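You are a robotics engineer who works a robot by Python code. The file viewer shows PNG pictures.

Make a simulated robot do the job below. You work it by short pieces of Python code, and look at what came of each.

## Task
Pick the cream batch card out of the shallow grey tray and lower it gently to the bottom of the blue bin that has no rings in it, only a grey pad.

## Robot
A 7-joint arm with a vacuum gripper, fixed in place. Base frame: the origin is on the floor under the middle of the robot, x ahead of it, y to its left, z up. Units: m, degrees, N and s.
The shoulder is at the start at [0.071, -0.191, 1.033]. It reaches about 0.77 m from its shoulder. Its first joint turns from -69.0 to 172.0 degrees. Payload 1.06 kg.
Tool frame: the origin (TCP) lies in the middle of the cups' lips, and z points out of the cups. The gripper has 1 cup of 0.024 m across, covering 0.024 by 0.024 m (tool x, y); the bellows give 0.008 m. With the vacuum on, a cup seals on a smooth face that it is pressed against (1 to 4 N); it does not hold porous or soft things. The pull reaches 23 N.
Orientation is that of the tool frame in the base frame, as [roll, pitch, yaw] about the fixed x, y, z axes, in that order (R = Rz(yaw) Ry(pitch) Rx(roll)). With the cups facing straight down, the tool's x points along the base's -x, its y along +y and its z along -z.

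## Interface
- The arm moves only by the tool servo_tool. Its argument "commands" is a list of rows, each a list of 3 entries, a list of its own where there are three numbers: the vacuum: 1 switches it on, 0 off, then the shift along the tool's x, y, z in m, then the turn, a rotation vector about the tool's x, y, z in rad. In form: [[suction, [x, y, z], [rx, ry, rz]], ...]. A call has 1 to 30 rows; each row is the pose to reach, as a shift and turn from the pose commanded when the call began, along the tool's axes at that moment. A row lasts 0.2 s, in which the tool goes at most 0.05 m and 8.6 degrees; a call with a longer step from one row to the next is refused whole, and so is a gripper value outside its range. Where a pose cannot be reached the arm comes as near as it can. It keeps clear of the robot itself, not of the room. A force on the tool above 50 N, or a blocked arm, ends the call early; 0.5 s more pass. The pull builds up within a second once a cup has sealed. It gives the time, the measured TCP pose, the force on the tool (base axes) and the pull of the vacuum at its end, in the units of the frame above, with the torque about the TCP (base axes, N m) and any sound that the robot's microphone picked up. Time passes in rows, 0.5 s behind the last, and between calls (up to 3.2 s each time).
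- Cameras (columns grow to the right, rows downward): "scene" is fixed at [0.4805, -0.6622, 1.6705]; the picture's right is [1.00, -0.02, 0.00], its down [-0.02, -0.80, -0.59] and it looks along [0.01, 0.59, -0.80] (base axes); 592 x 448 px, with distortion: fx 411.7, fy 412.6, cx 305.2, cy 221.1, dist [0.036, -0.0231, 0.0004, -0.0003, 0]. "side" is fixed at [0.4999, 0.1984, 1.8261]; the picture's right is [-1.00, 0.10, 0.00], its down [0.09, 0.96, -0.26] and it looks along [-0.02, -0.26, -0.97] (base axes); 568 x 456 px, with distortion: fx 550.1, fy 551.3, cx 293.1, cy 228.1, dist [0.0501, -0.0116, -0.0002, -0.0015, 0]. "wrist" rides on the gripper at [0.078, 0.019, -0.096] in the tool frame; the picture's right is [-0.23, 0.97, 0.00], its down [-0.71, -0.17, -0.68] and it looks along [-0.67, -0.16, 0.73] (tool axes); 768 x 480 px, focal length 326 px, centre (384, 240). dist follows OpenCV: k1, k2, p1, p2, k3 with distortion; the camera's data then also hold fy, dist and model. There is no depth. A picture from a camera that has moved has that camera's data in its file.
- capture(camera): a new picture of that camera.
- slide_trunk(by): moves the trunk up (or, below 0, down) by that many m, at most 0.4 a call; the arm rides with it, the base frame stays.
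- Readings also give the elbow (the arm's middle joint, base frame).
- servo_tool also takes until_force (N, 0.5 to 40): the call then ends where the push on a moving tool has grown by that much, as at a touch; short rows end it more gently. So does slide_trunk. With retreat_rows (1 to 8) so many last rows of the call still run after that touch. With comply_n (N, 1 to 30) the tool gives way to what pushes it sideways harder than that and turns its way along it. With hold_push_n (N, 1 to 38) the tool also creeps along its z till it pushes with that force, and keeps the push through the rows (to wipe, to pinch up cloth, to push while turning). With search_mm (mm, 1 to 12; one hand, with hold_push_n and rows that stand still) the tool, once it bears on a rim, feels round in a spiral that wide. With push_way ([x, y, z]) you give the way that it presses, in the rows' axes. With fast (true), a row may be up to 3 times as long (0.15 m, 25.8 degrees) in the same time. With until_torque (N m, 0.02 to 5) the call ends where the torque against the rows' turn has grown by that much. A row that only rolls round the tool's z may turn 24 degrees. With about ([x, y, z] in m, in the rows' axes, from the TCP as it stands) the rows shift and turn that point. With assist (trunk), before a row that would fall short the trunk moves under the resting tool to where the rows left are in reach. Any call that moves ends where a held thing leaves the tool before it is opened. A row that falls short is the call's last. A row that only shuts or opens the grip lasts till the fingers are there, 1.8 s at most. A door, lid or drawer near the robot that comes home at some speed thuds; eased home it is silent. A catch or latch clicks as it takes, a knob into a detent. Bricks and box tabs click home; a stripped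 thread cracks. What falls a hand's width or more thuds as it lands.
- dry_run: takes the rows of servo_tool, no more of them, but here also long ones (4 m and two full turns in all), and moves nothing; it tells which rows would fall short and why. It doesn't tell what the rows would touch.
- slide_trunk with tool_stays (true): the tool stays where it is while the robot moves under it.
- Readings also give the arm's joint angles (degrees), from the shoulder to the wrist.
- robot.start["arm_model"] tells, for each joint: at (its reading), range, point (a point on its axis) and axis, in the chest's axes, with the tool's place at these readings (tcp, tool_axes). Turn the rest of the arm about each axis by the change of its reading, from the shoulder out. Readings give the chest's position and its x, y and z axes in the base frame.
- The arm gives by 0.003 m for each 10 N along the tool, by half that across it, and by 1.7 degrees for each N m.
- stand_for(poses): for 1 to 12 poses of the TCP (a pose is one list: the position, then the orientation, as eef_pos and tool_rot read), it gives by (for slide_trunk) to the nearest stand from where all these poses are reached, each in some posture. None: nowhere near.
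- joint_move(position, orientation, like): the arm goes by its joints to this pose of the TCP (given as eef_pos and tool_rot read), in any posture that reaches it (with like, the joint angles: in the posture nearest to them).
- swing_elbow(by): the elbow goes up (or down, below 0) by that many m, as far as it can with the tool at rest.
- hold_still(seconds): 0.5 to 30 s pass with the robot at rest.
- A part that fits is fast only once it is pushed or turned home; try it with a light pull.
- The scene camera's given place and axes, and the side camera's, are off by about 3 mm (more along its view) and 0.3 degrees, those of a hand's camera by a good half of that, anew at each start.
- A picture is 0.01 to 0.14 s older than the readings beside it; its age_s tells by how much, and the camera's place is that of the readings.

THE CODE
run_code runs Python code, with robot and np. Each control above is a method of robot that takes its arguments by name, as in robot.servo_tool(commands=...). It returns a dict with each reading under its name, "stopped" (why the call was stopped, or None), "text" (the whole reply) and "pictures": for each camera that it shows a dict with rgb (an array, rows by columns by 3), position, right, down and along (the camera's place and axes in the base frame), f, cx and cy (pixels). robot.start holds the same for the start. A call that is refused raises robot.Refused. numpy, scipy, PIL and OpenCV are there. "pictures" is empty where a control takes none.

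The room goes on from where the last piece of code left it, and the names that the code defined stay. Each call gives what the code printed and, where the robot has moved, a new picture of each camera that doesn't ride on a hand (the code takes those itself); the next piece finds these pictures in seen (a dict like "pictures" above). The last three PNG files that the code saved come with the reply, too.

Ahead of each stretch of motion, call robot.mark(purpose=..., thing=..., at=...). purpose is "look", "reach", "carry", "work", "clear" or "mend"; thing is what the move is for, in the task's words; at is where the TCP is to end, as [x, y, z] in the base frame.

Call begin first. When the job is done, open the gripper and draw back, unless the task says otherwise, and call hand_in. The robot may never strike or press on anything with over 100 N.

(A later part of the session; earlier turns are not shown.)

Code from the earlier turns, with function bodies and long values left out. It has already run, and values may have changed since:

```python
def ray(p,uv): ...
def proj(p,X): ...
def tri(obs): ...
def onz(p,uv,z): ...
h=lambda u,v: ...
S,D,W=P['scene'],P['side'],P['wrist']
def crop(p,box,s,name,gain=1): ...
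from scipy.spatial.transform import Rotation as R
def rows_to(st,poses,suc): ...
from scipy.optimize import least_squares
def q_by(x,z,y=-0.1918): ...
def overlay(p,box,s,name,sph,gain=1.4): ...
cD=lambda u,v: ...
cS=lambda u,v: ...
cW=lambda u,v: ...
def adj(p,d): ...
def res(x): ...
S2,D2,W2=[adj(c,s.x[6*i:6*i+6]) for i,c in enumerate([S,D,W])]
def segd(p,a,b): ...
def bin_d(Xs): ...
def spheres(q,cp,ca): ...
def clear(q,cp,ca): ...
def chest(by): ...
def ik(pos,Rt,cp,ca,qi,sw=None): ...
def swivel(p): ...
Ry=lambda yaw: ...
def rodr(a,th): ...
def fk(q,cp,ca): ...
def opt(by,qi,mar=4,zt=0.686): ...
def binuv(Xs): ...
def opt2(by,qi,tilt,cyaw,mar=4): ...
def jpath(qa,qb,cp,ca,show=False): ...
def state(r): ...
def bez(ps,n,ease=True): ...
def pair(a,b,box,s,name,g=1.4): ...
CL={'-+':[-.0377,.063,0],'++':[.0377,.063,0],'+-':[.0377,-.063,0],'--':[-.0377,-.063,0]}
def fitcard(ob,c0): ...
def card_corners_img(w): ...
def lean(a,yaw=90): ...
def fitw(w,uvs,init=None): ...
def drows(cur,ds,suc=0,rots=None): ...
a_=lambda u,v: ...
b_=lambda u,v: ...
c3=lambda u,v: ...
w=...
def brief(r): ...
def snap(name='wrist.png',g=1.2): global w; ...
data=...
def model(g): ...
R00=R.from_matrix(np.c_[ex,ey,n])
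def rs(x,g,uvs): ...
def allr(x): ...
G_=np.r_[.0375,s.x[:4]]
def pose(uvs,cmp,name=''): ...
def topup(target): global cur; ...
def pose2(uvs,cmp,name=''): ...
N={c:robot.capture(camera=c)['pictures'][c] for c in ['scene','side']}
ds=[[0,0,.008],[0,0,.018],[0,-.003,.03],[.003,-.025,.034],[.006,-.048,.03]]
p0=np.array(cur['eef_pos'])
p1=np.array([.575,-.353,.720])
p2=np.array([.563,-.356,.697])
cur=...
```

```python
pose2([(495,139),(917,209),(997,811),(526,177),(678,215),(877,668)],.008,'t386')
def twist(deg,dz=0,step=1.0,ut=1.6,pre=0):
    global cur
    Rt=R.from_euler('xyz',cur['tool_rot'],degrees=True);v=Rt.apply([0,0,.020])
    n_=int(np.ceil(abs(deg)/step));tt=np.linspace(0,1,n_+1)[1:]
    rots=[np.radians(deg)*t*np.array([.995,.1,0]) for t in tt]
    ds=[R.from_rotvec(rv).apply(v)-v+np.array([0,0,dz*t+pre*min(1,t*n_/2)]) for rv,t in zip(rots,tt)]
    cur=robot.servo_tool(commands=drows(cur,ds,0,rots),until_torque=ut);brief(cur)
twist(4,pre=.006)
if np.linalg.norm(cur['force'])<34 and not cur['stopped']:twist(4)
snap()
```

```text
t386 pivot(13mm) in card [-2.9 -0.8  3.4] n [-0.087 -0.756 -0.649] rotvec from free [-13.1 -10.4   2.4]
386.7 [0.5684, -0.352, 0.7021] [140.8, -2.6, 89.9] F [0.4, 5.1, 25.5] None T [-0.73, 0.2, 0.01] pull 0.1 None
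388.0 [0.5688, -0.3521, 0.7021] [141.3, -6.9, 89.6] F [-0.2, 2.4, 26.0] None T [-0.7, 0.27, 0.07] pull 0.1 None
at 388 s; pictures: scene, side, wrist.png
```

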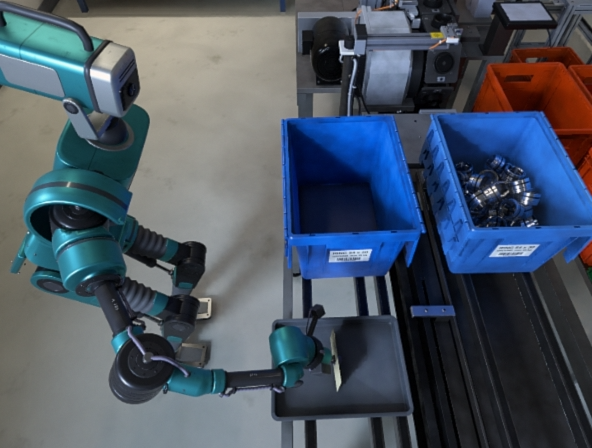

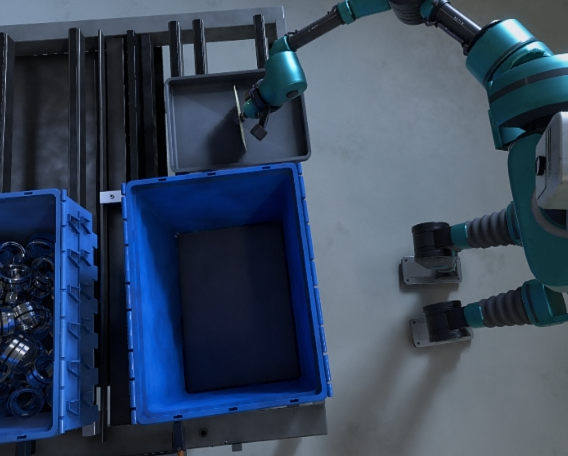

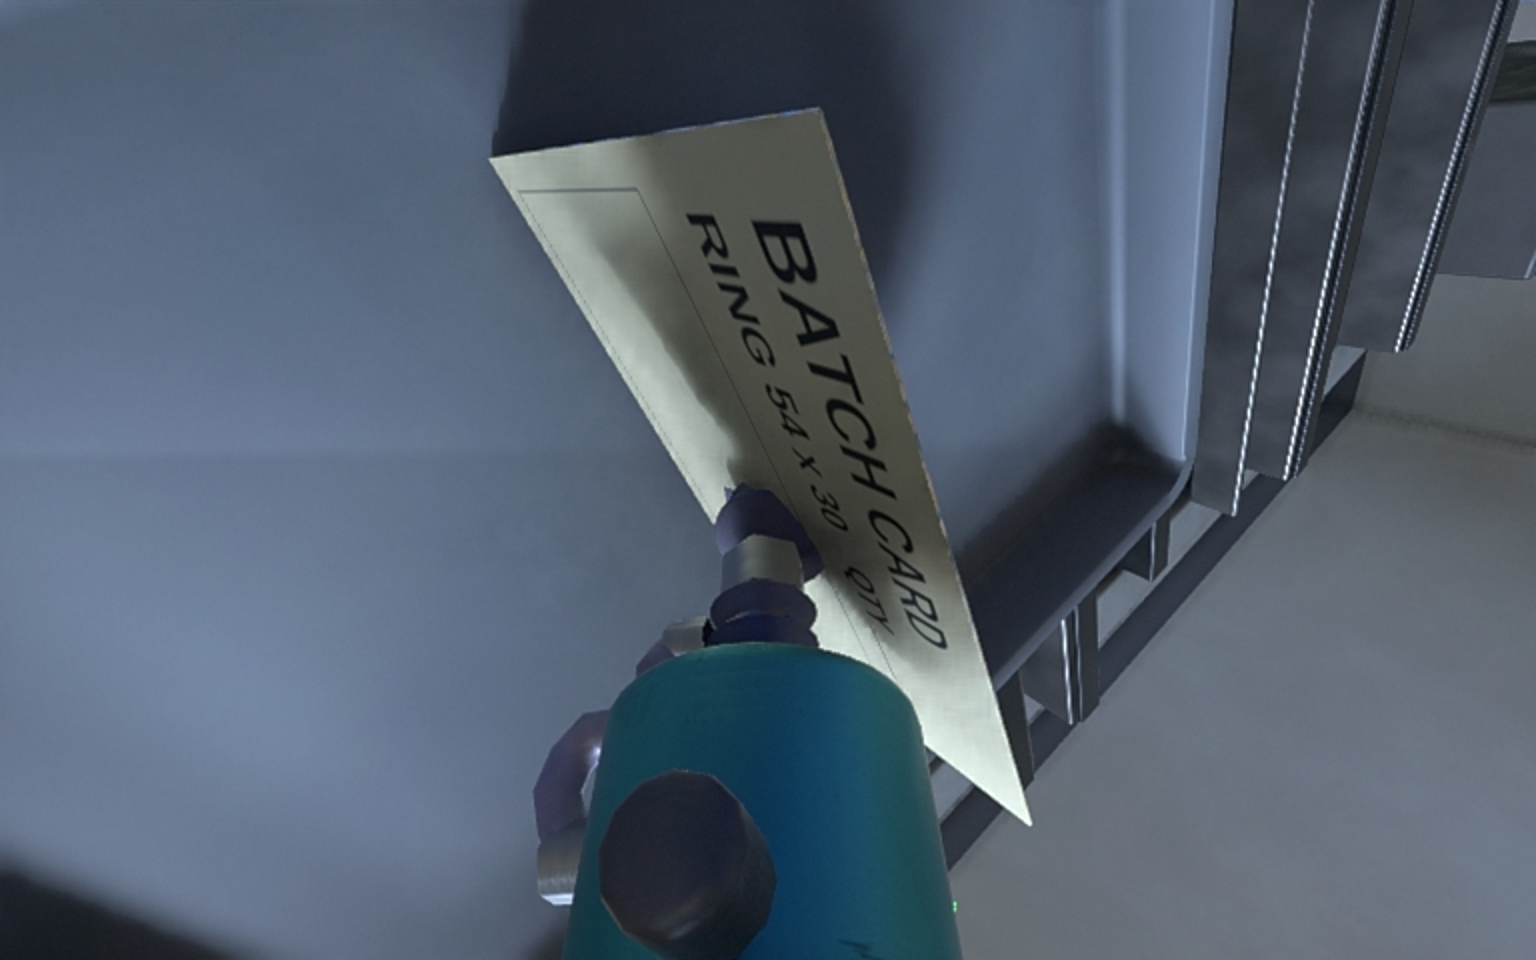

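```python
pose2([(488,159),(818,111),(1031,827),(518,191),(637,189),(893,675)],.008,'t388')
twist(8,dz=-.005,step=1.5)
snap('a.png')
if np.linalg.norm(cur['force'])<42 and not cur['stopped']:
    twist(-16,step=2,ut=2.0)
    if np.linalg.norm(cur['force'])<42 and not cur['stopped']:twist(-16,step=2,ut=2.0)
snap()
```

```text
t388 pivot(13mm) in card [-2.9 -2.2  3.4] n [-0.088 -0.752 -0.654] rotvec from free [-13.8 -14.8  -2.6]
389.4 [0.5691, -0.3521, 0.7011] [142.0, -14.9, 89.3] F [0.8, 3.9, 34.4] None T [-0.77, 0.33, 0.0] pull 0.1 None
391.2 [0.569, -0.3546, 0.6999] [140.3, -1.2, 89.2] F [3.6, -3.4, 32.7] None T [0.42, 0.31, -0.25] pull 0.1 None
393.1 [0.5689, -0.3556, 0.6975] [138.9, 14.6, 88.9] F [2.2, 2.5, 30.2] None T [0.52, 0.38, -0.31] pull 0.2 None
at 393 s; pictures: scene, side, a.png, wrist.png
```

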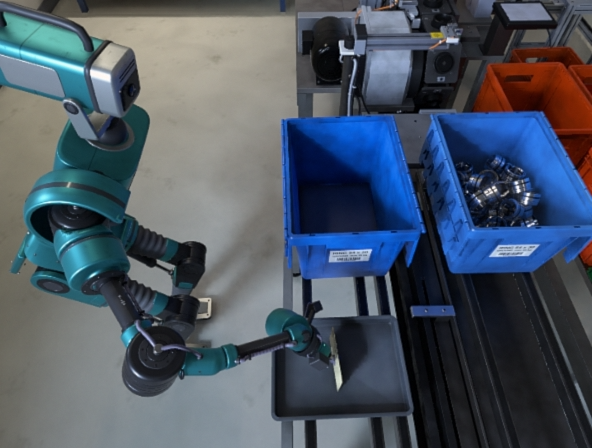

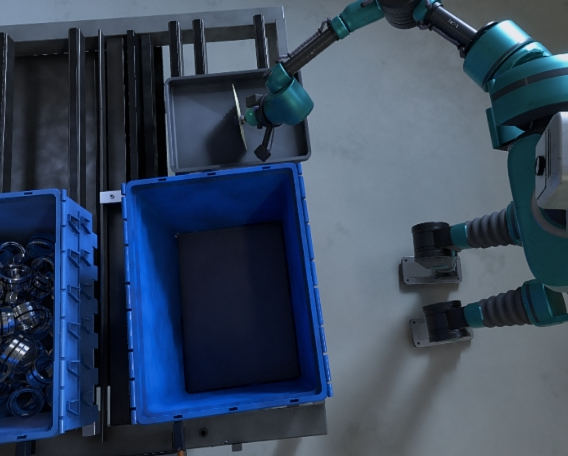

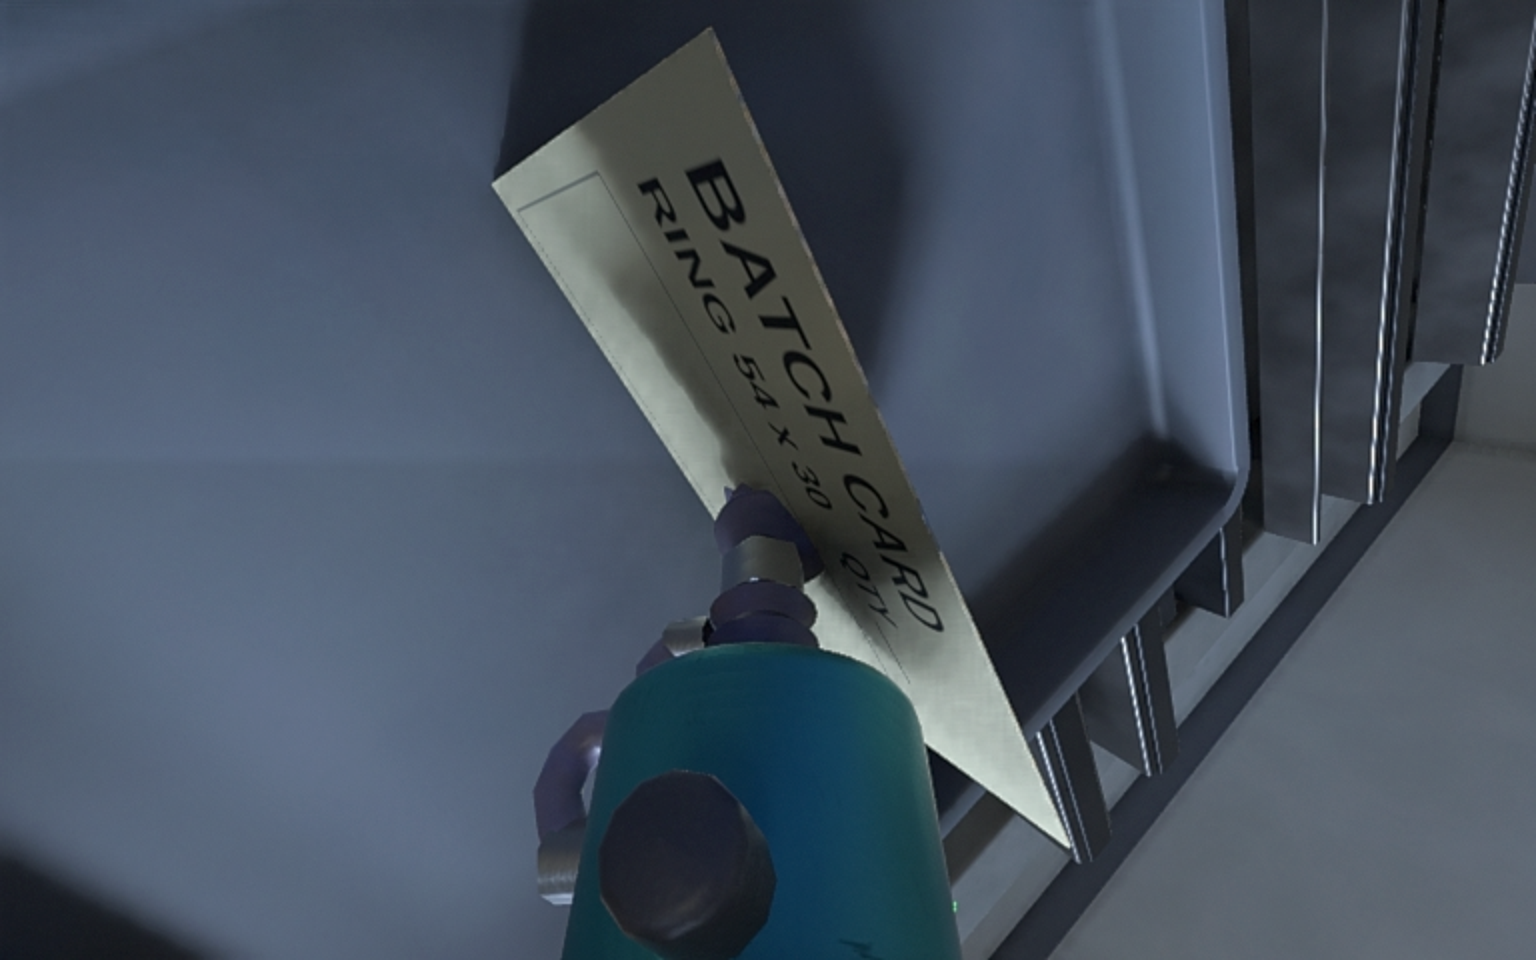

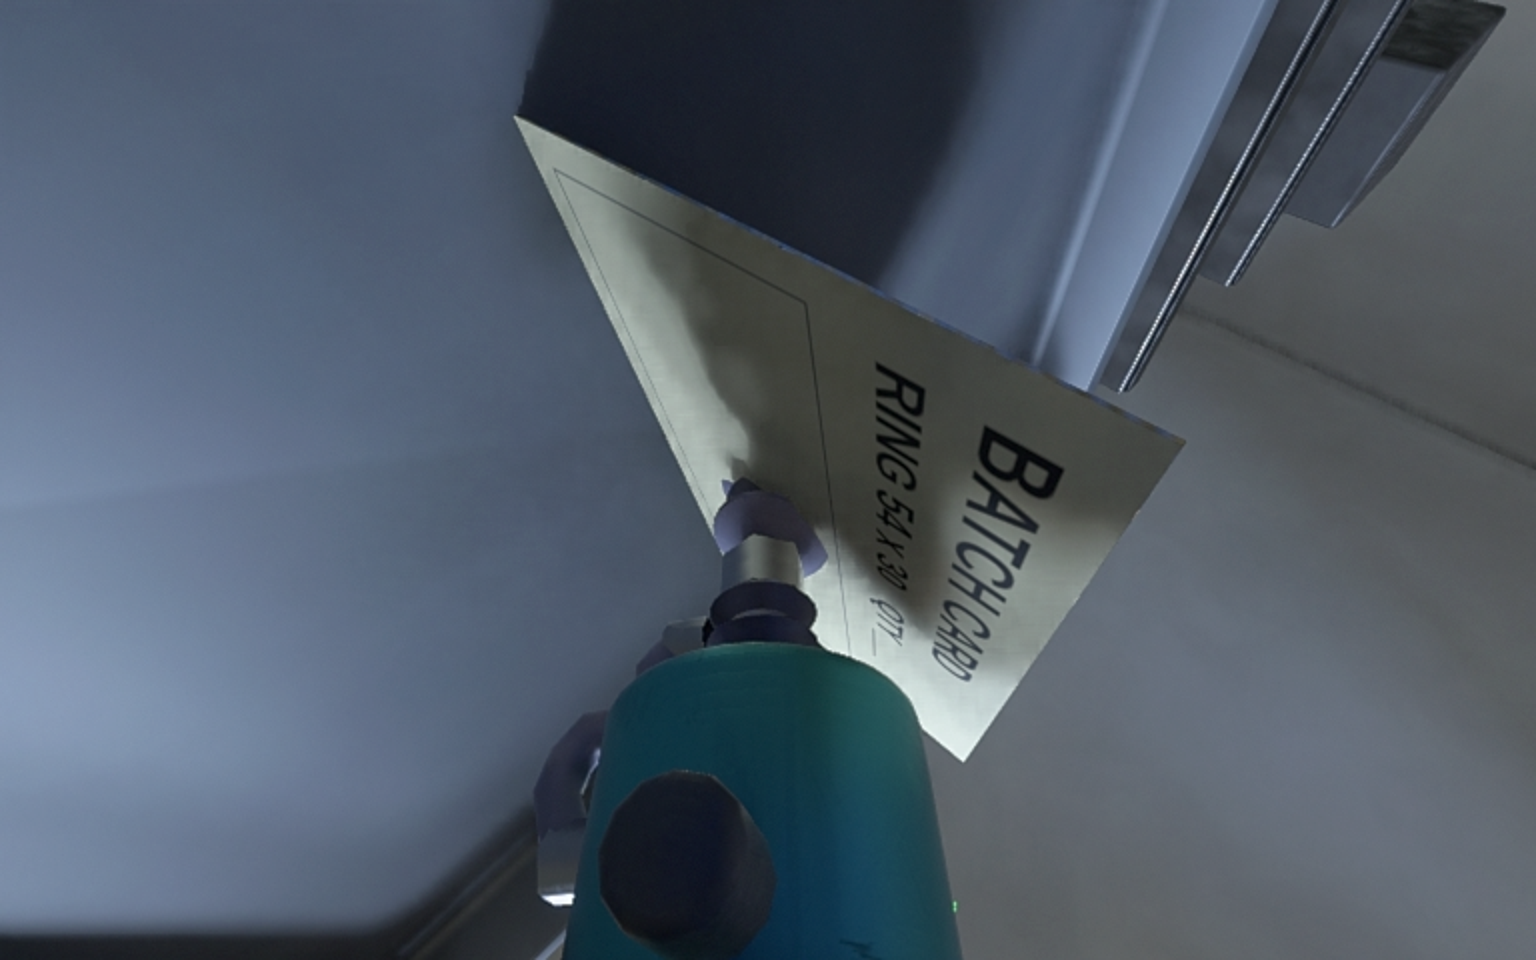

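```python
pose2([(491,185),(711,29),(1071,851),(517,211),(598,173),(909,682)],.008,'t389')
pose2([(512,115),(1185,443),(964,764),(554,169),(805,303),None],.008,'t393')
def Fn():return np.linalg.norm(cur['force'])
def stroke(deg,target=32):
    twist(deg,dz=float(np.clip((Fn()-target)/2300-.001,-.004,.003)),step=2,ut=2.0)
    return 15<Fn()<42 and not cur['stopped']
for d in [16,16,-16,-16]:
    if not stroke(d):break
snap()
```

```text
t389 pivot(13mm) in card [-3.7 -3.4  3.2] n [-0.088 -0.756 -0.649] rotvec from free [-15.4 -20.   -8. ]
t393 pivot(13mm) in card [-7.5 -0.2  2.8] n [-0.111 -0.719 -0.686] rotvec from free [-7.7 -0.4 11.3]
394.9 [0.5687, -0.3538, 0.6965] [140.4, 1.2, 90.3] F [-1.8, 1.6, 30.5] None T [-0.67, 0.29, 0.14] pull 0.0 None
396.8 [0.5693, -0.3517, 0.6953] [142.0, -14.7, 89.8] F [-1.4, 1.0, 31.9] None T [-0.74, 0.32, 0.15] pull 0.0 None
399.0 [0.5679, -0.3538, 0.6946] [140.4, -1.1, 89.4] F [2.8, -5.4, 31.6] None T [0.45, 0.29, -0.24] pull 0.1 None
400.8 [0.5689, -0.3558, 0.6936] [138.6, 14.2, 89.0] F [3.4, 0.9, 28.4] None T [0.56, 0.32, -0.3] pull 0.0 None
at 401 s; pictures: scene, side, wrist.png
```

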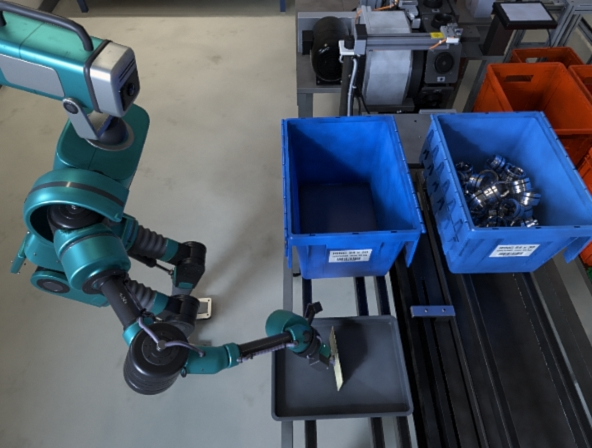

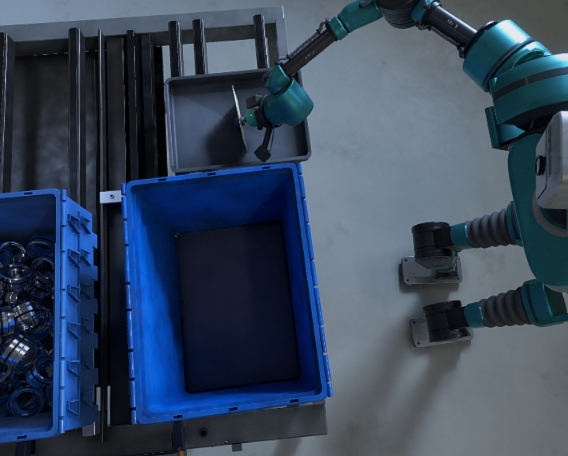

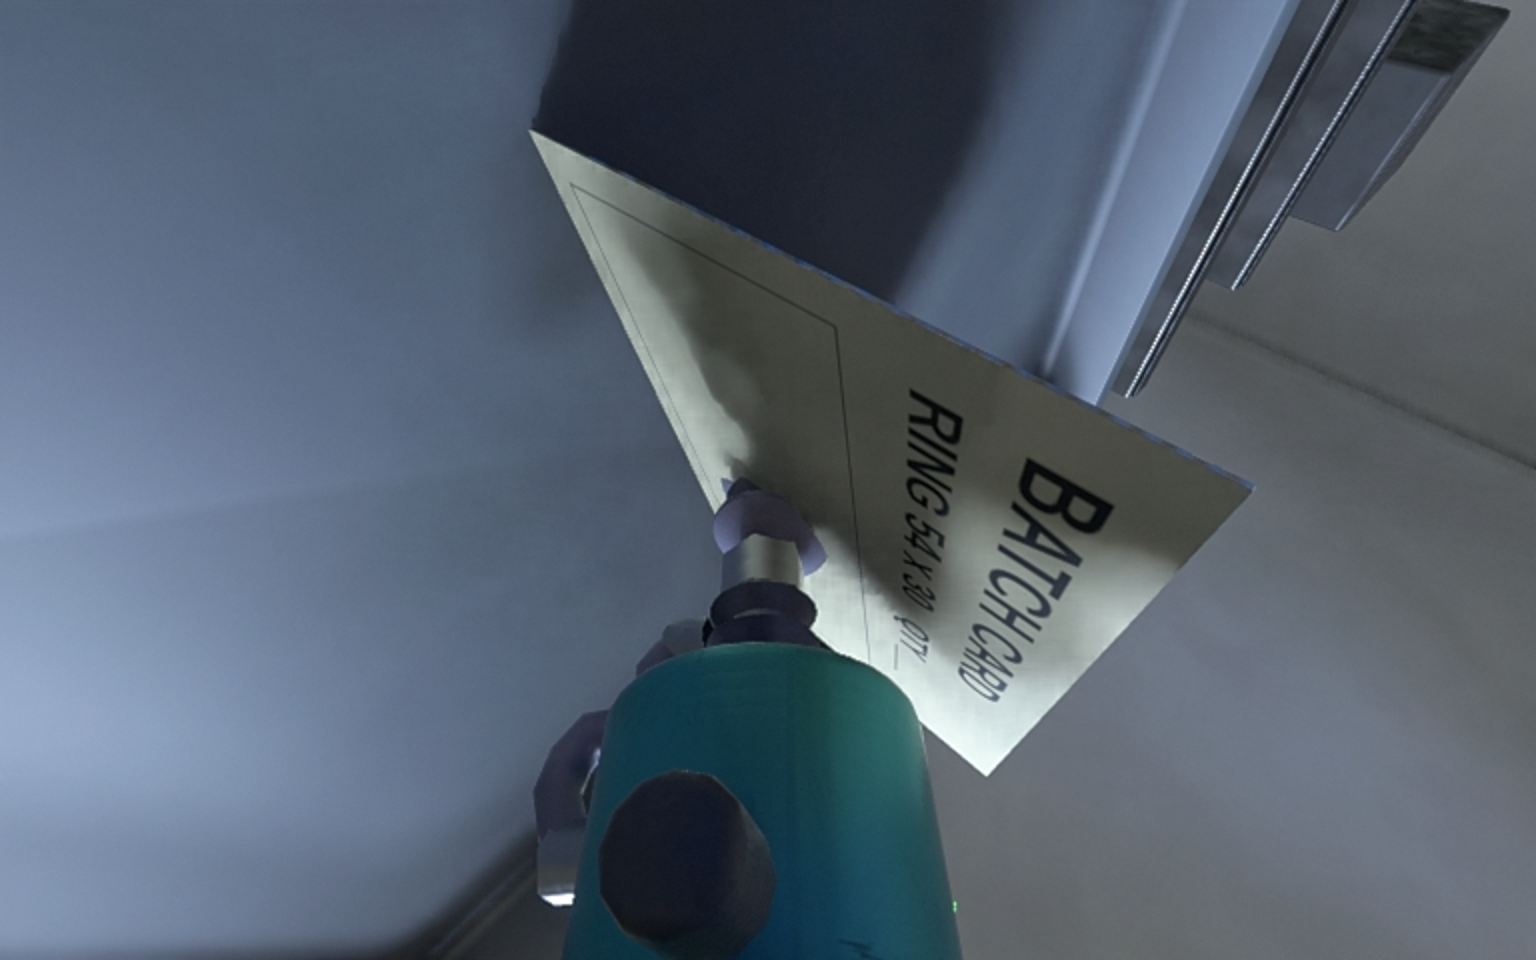

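```python
pose2([(528,130),(1253,490),(987,777),(570,183),(835,326),(869,660)],.008,'t401')
for d in [16,16,-16,-16,16,16,-16]:
    if not stroke(d):break
snap()
```

```text
t401 pivot(13mm) in card [-11.8  -0.3   3.5] n [-0.135 -0.724 -0.676] rotvec from free [-8.2  0.7 10.4]
402.8 [0.5678, -0.3531, 0.6915] [140.4, 1.0, 90.5] F [-0.2, 1.6, 32.7] None T [-0.6, 0.29, 0.22] pull 0.1 None
404.7 [0.5683, -0.3508, 0.6907] [141.7, -14.6, 89.9] F [-1.8, 3.3, 34.1] None T [-0.73, 0.29, 0.24] pull 0.1 None
406.6 [0.5675, -0.3543, 0.6895] [140.1, -1.3, 89.2] F [5.6, -4.0, 29.8] None T [0.45, 0.33, -0.28] pull 0.2 None
408.5 [0.569, -0.3562, 0.6869] [138.7, 14.3, 89.1] F [2.3, 1.7, 30.2] None T [0.55, 0.35, -0.32] pull 0.1 None
410.6 [0.5676, -0.3527, 0.6866] [140.2, 0.8, 90.5] F [-0.6, 1.4, 31.7] None T [-0.61, 0.24, 0.23] pull 0.1 None
412.4 [0.5688, -0.3515, 0.6864] [141.6, -14.8, 90.3] F [-0.6, 2.9, 34.4] None T [-0.72, 0.29, 0.18] pull 0.0 None
414.3 [0.5683, -0.3549, 0.6846] [140.2, -1.4, 89.8] F [7.1, -5.7, 27.8] None T [0.5, 0.33, -0.25] pull 0.0 None
at 414 s; pictures: scene, side, wrist.png
```

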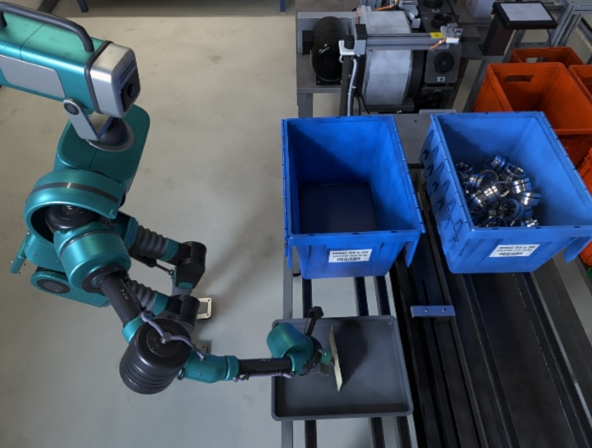

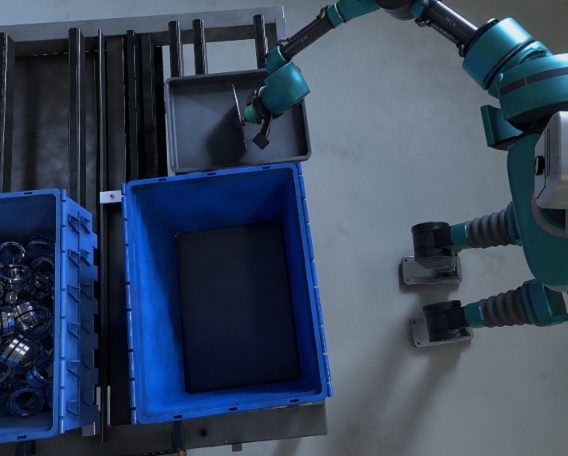

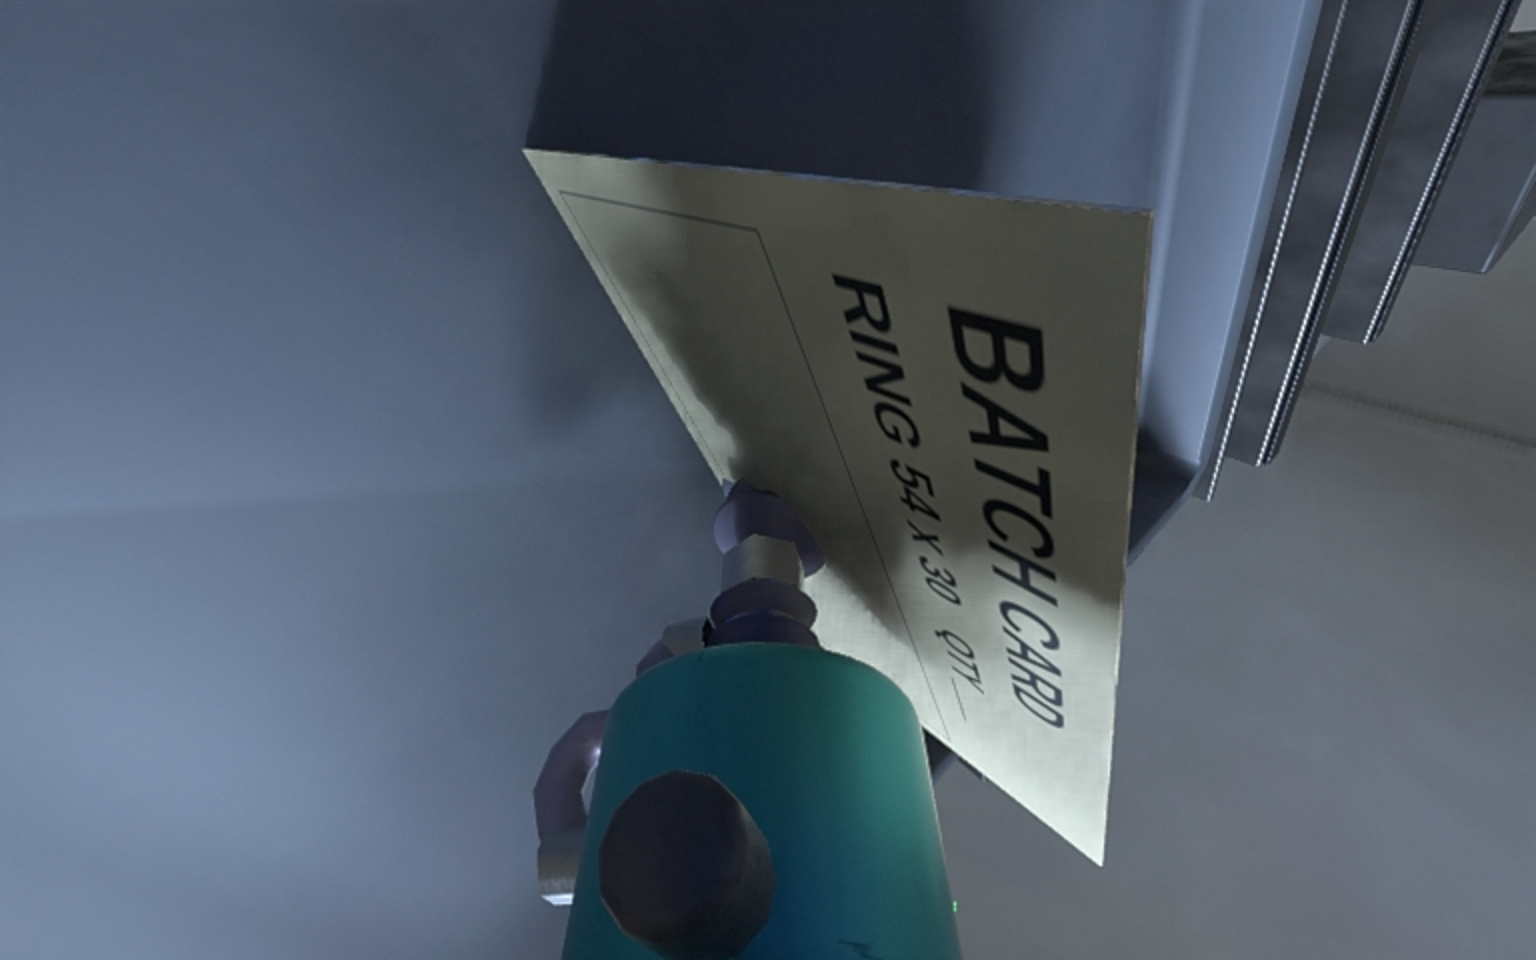

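```python
pose2([(521,150),(1150,212),(1103,868),(559,191),(757,231),(946,733)],.008,'t414')
N={c:robot.capture(camera=c)['pictures'][c] for c in ['scene','side']}
g=N['scene']['rgb'].astype(float).sum(2)
for u in [330,345,353]:
    col=g[308:324,u];v=308+np.argmin(np.diff(col))+.5;print(u,v,np.round(onz(S2,(u,v),.703),4))
Rl=R.from_euler('z',-18,degrees=True)*lean(39)
for tw in [-16,0,16]:
    Rr=R.from_rotvec(np.radians(tw)*np.array([1,-.06,0]))*Rl
    q,e=ik(np.array([.56,-.315,.69]),Rr.as_matrix(),cur['chest position'],cur['chest axes'],np.array(cur['joint angles']));print(np.round(q),e,clear(q,cur['chest position'],cur['chest axes']))
robot.mark(purpose='mend',thing='cream batch card',at=[.56,-.315,.69])
tt=[0,0,.15,.45,.75,1]
ds=[[0,0,.008],[0,0,.018],[0,.002,.032],[-.002,.012,.044],[-.004,.026,.05],[-.006,.039,.048]]
cur=robot.servo_tool(commands=drows(cur,ds,0,[np.radians([-1.2,0,-18])*t for t in tt]));brief(cur);snap()
```

```text
t414 pivot(13mm) in card [-20.   -1.8   2.8] n [-0.111 -0.744 -0.659] rotvec from free [-12.6 -10.6   0. ]
330 316.5 [ 0.5544 -0.2479  0.703 ]
345 316.5 [ 0.5917 -0.2487  0.703 ]
353 315.5 [ 0.6118 -0.2465  0.703 ]
[ 115.   46. -115.   86. -145.   60.   -9.] 8.610695139275236e-05 {'fore': 0.0649, 'wrist': 0.0296, 'tool': 0.0484, 'cam': 0.0135, 'upper': 0.231}
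[ 113.   53. -110.   85. -137.   45.  -12.] 9.403902700875997e-05 {'fore': 0.1172, 'wrist': 0.0628, 'tool': 0.0803, 'cam': 0.0243, 'upper': 0.2612}
[ 112.   58. -111.   81. -119.   28.  -21.] 8.906561657907362e-05 {'fore': 0.1733, 'wrist': 0.0963, 'tool': 0.1126, 'cam': 0.0557, 'upper': 0.2786}
416.0 [0.5626, -0.3163, 0.7177] [139.8, 1.2, 71.9] F [0.4, 0.5, 0.1] None T [-0.02, -0.02, -0.01] pull 0.1 None
at 416 s; pictures: scene, side, wrist.png
```

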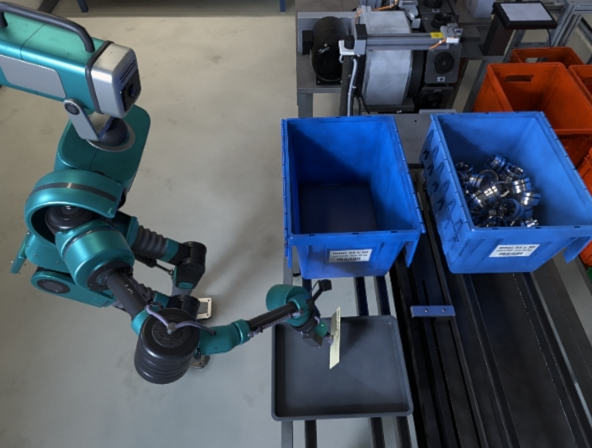

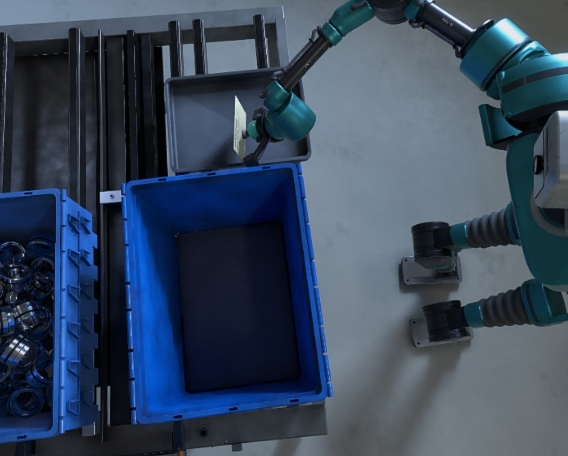

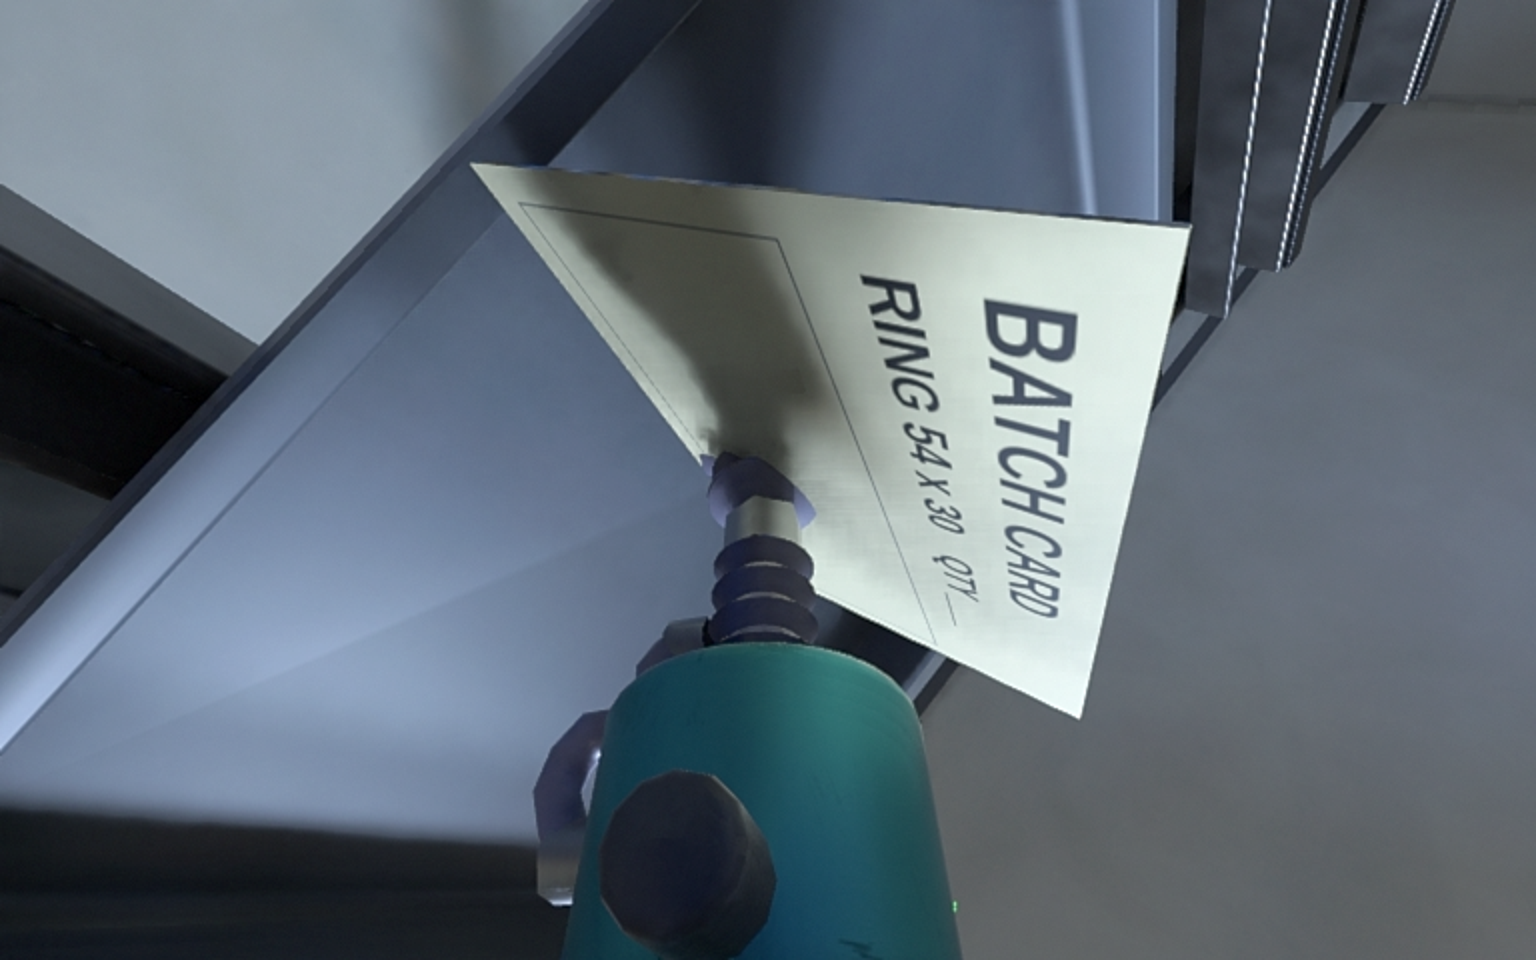

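```python
c_,Rc=pose([(469,163),(1189,229),(1081,719),(519,203),(777,239),(935,641)],0)
for k in CL:print(k,np.round(c_+Rc.apply(CL[k]),4))
fitw(w,[(w,'-+',h(469,163)),(w,'++',h(1189,229)),(w,'+-',h(1081,719))],[0,-75,0])
for uv in [(440,158),(455,165),(300,318),(290,314)]:print(np.round(onz(w,h(*uv),.707),4))
print(np.round(onz(w,h(500,217),.682),4))
```

```text
swivel pivot in card mm [-14.2  -1.1   7.3] n [-0.238 -0.593 -0.769] n world [-0.975  0.073  0.21 ] res 0.4
-+ [ 0.5587 -0.2466  0.7137]
++ [ 0.574  -0.254   0.7872]
+- [ 0.5624 -0.3791  0.7769]
-- [ 0.5472 -0.3716  0.7035]
centre [ 0.5595 -0.3142  0.7437] rv [  0.8 -77.5  -7.2] n [-0.974  0.063  0.217] rel tilt 39.4 axis h 0.0113 pivot in card [-0.0177 -0.0014  0.    ] res 0.0
n in tool [-0.247 -0.585 -0.772] long axis in tool [ 0.968 -0.109 -0.227]
-+ [ 0.5568 -0.248   0.7123]
++ [ 0.5727 -0.2554  0.7856]
+- [ 0.5623 -0.3805  0.7752]
-- [ 0.5464 -0.3731  0.7018]
[ 0.5555 -0.2469  0.707 ]
[ 0.5562 -0.2485  0.707 ]
[ 0.53   -0.2483  0.707 ]
[ 0.5297 -0.2473  0.707 ]
[ 0.5596 -0.265   0.682 ]
at 416 s; pictures: none, as the robot has not moved
```

```python
p0=np.array(cur['eef_pos']);p1=np.array([.561,-.311,.710]);p2=np.array([.555,-.311,.690])
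Rl=R.from_euler('x',8,degrees=True)*R.from_euler('xyz',cur['tool_rot'],degrees=True)
Rh=R.from_euler('x',4,degrees=True)*R.from_euler('xyz',cur['tool_rot'],degrees=True)
cur=robot.servo_tool(commands=rows_to(cur,[((p0+p1)/2,Rh),(p1,Rl)]+[(p1+(p2-p1)*t,Rl) for t in np.linspace(0,1,11)[1:]],0),until_force=12);brief(cur);snap()
```

```text
418.9 [0.5557, -0.309, 0.7018] [142.7, -6.9, 71.5] F [-0.1, 1.3, 5.0] None T [0.01, 0.05, -0.04] pull 0.0 stopped in row 12: the force on the tool changed by as much as was asked; the commanded pose now lies on the row's line, as far along as the tool got
at 419 s; pictures: scene, side, wrist.png
```

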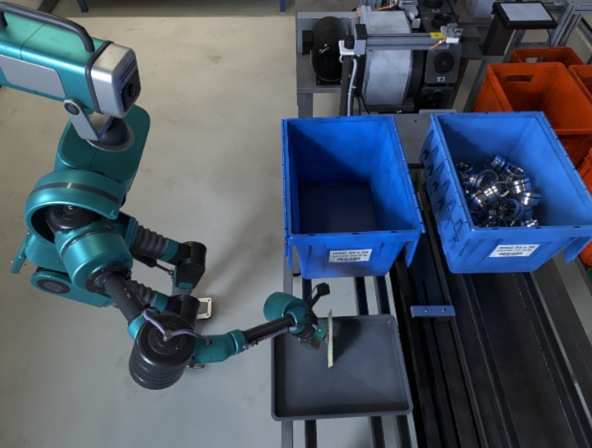

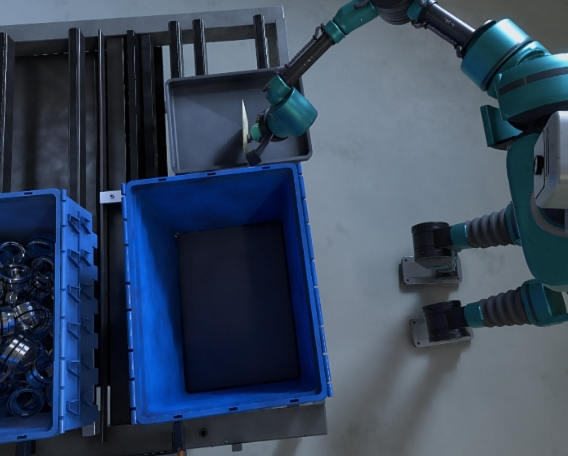

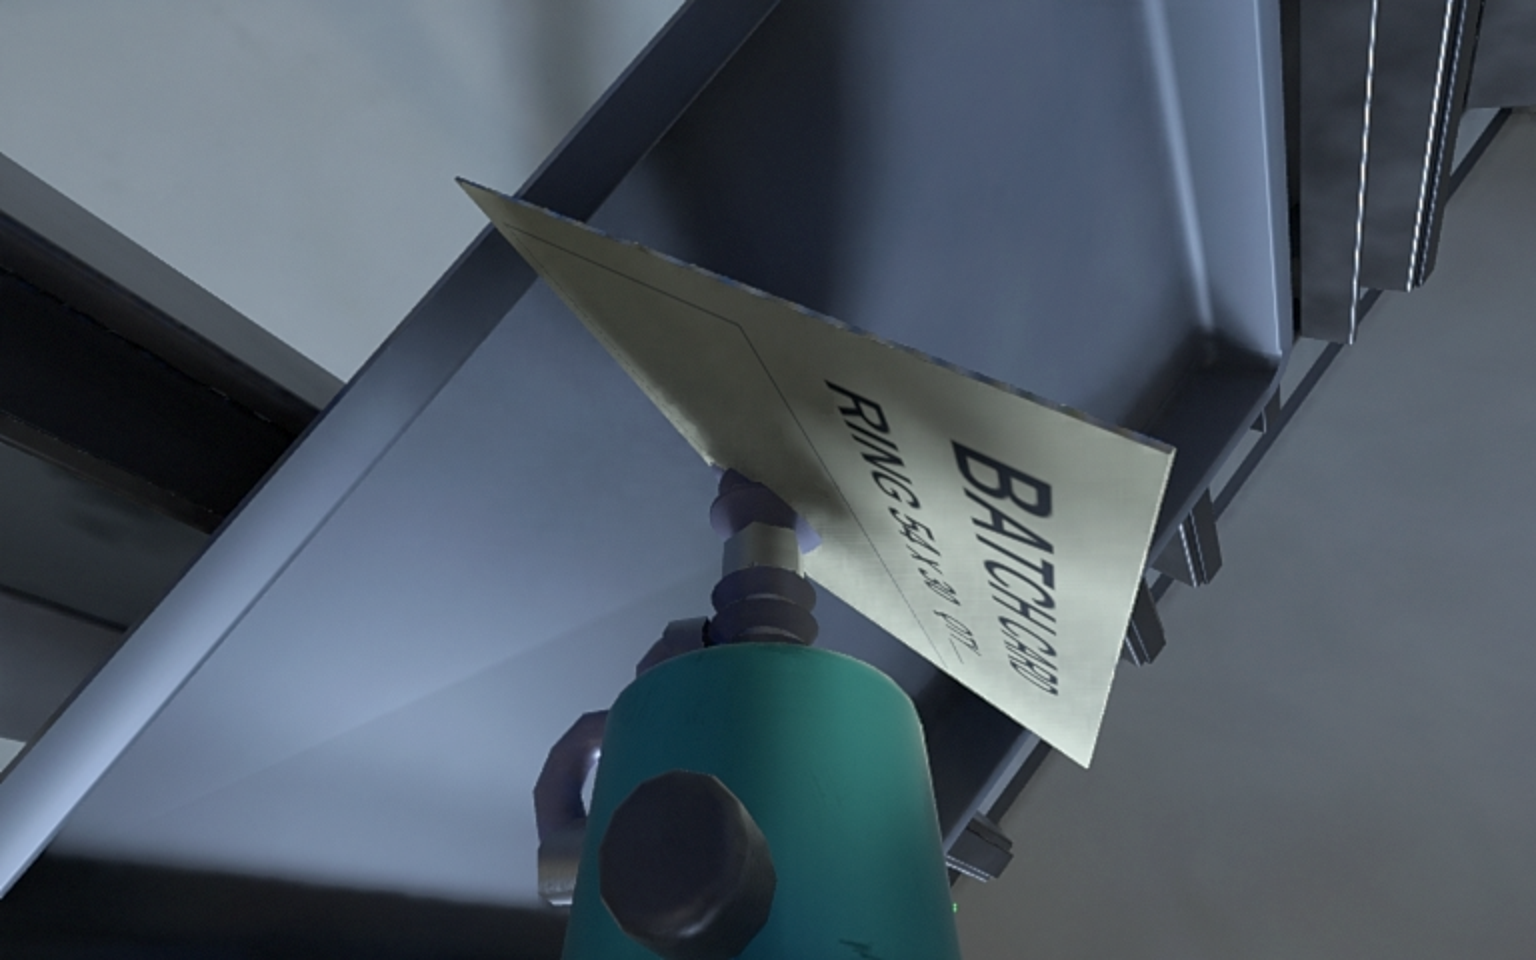

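```python
c_,Rc=pose([(454,179),(1174,455),(1088,769),(505,225),(738,324),(948,664)],.005)
AXT=-Rc.apply([0,0,1])
def twist(deg,dz=0,step=1.0,ut=1.6,pre=0):
    global cur
    Rt=R.from_euler('xyz',cur['tool_rot'],degrees=True);v=Rt.apply([0,0,.017])
    n_=int(np.ceil(abs(deg)/step));tt=np.linspace(0,1,n_+1)[1:]
    rots=[np.radians(deg)*t*AXT for t in tt]
    ds=[R.from_rotvec(rv).apply(v)-v+np.array([0,0,dz*t+pre*min(1,t*n_/2)]) for rv,t in zip(rots,tt)]
    cur=robot.servo_tool(commands=drows(cur,ds,0,rots),until_torque=ut);brief(cur)
twist(8,dz=-.008,ut=2.0)
if 14<Fn()<32:
    for d in [12,-14,-14,14,14]:
        if not stroke(d,24):break
snap()
```

```text
swivel pivot in card mm [-14.8  -1.3   7.1] n [-0.289 -0.698 -0.655] n world [-0.998  0.019  0.062] res 1.3
420.8 [0.5577, -0.3058, 0.6981] [144.1, -13.4, 71.9] F [2.9, 1.7, 14.5] None T [-0.53, 0.1, 0.26] pull 0.0 None
422.3 [0.5577, -0.3055, 0.6989] [148.2, -24.8, 69.6] F [4.1, -2.3, 22.9] None T [-0.59, 0.19, 0.28] pull 0.1 None
424.0 [0.5573, -0.308, 0.6972] [144.8, -13.7, 70.3] F [5.6, -2.3, 22.9] None T [0.67, 0.31, -0.49] pull 0.0 None
425.6 [0.5583, -0.3098, 0.6964] [140.2, -0.5, 71.5] F [6.8, -1.6, 26.3] None T [0.69, 0.38, -0.54] pull 0.1 None
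427.2 [0.5554, -0.3068, 0.696] [143.5, -11.4, 72.2] F [2.2, 1.2, 22.4] None T [-0.58, 0.13, 0.24] pull 0.1 None
429.2 [0.5589, -0.3051, 0.6949] [148.4, -24.8, 69.6] F [-2.1, -1.6, 24.6] None T [-0.53, 0.15, 0.27] pull 0.1 None
at 429 s; pictures: scene, side, wrist.png
```

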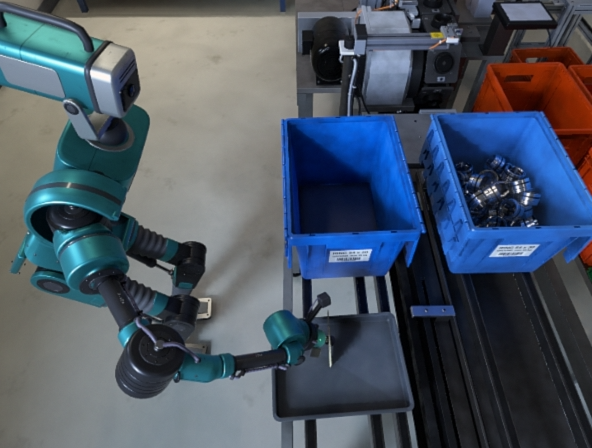

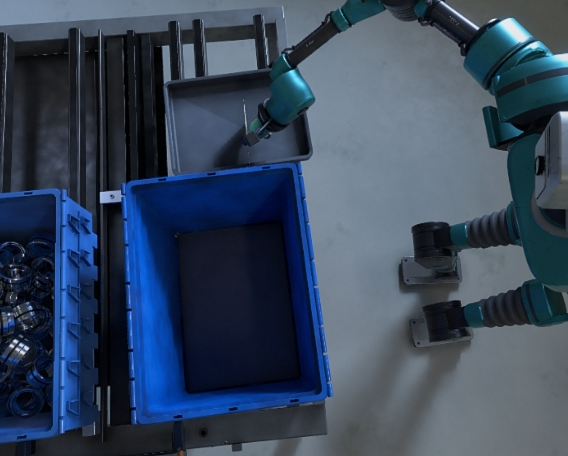

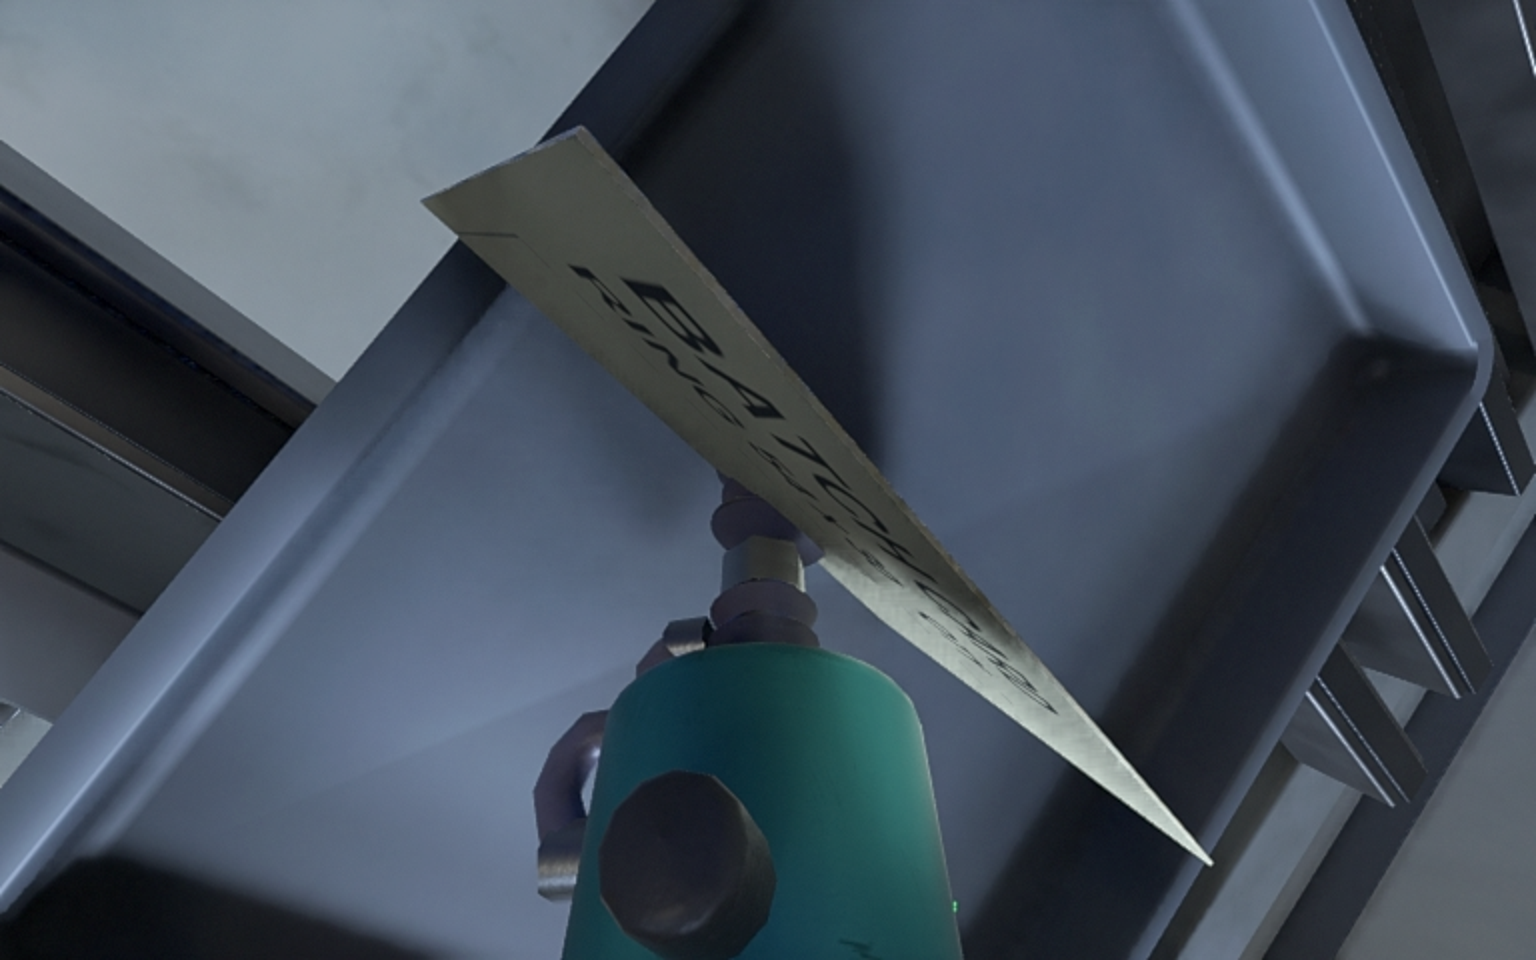

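```python
pose2([(420,202),(579,131),(1211,866),(460,232),(516,236),None],.008,'t429')
for d in [-14,-14,14,14]:
    if not stroke(d,24):break
snap()
```

```text
t429 pivot(13mm) in card [-22.7  -5.6   2.9] n [-0.326 -0.732 -0.598] rotvec from free [-18.6  -8.3 -15.6]
430.9 [0.5561, -0.3091, 0.694] [144.7, -13.6, 70.2] F [3.8, -5.3, 25.9] None T [0.65, 0.32, -0.42] pull 0.1 None
432.5 [0.5591, -0.3094, 0.6947] [140.3, -0.5, 71.9] F [5.9, -3.7, 25.4] None T [0.68, 0.34, -0.28] pull 0.0 None
434.1 [0.5566, -0.3059, 0.6933] [143.5, -11.2, 72.1] F [0.2, -0.8, 22.7] None T [-0.5, 0.11, 0.27] pull 0.0 None
435.8 [0.5568, -0.3048, 0.693] [148.0, -24.7, 69.8] F [0.2, -0.7, 24.1] None T [-0.58, 0.13, 0.23] pull 0.0 None
at 436 s; pictures: scene, side, wrist.png
```

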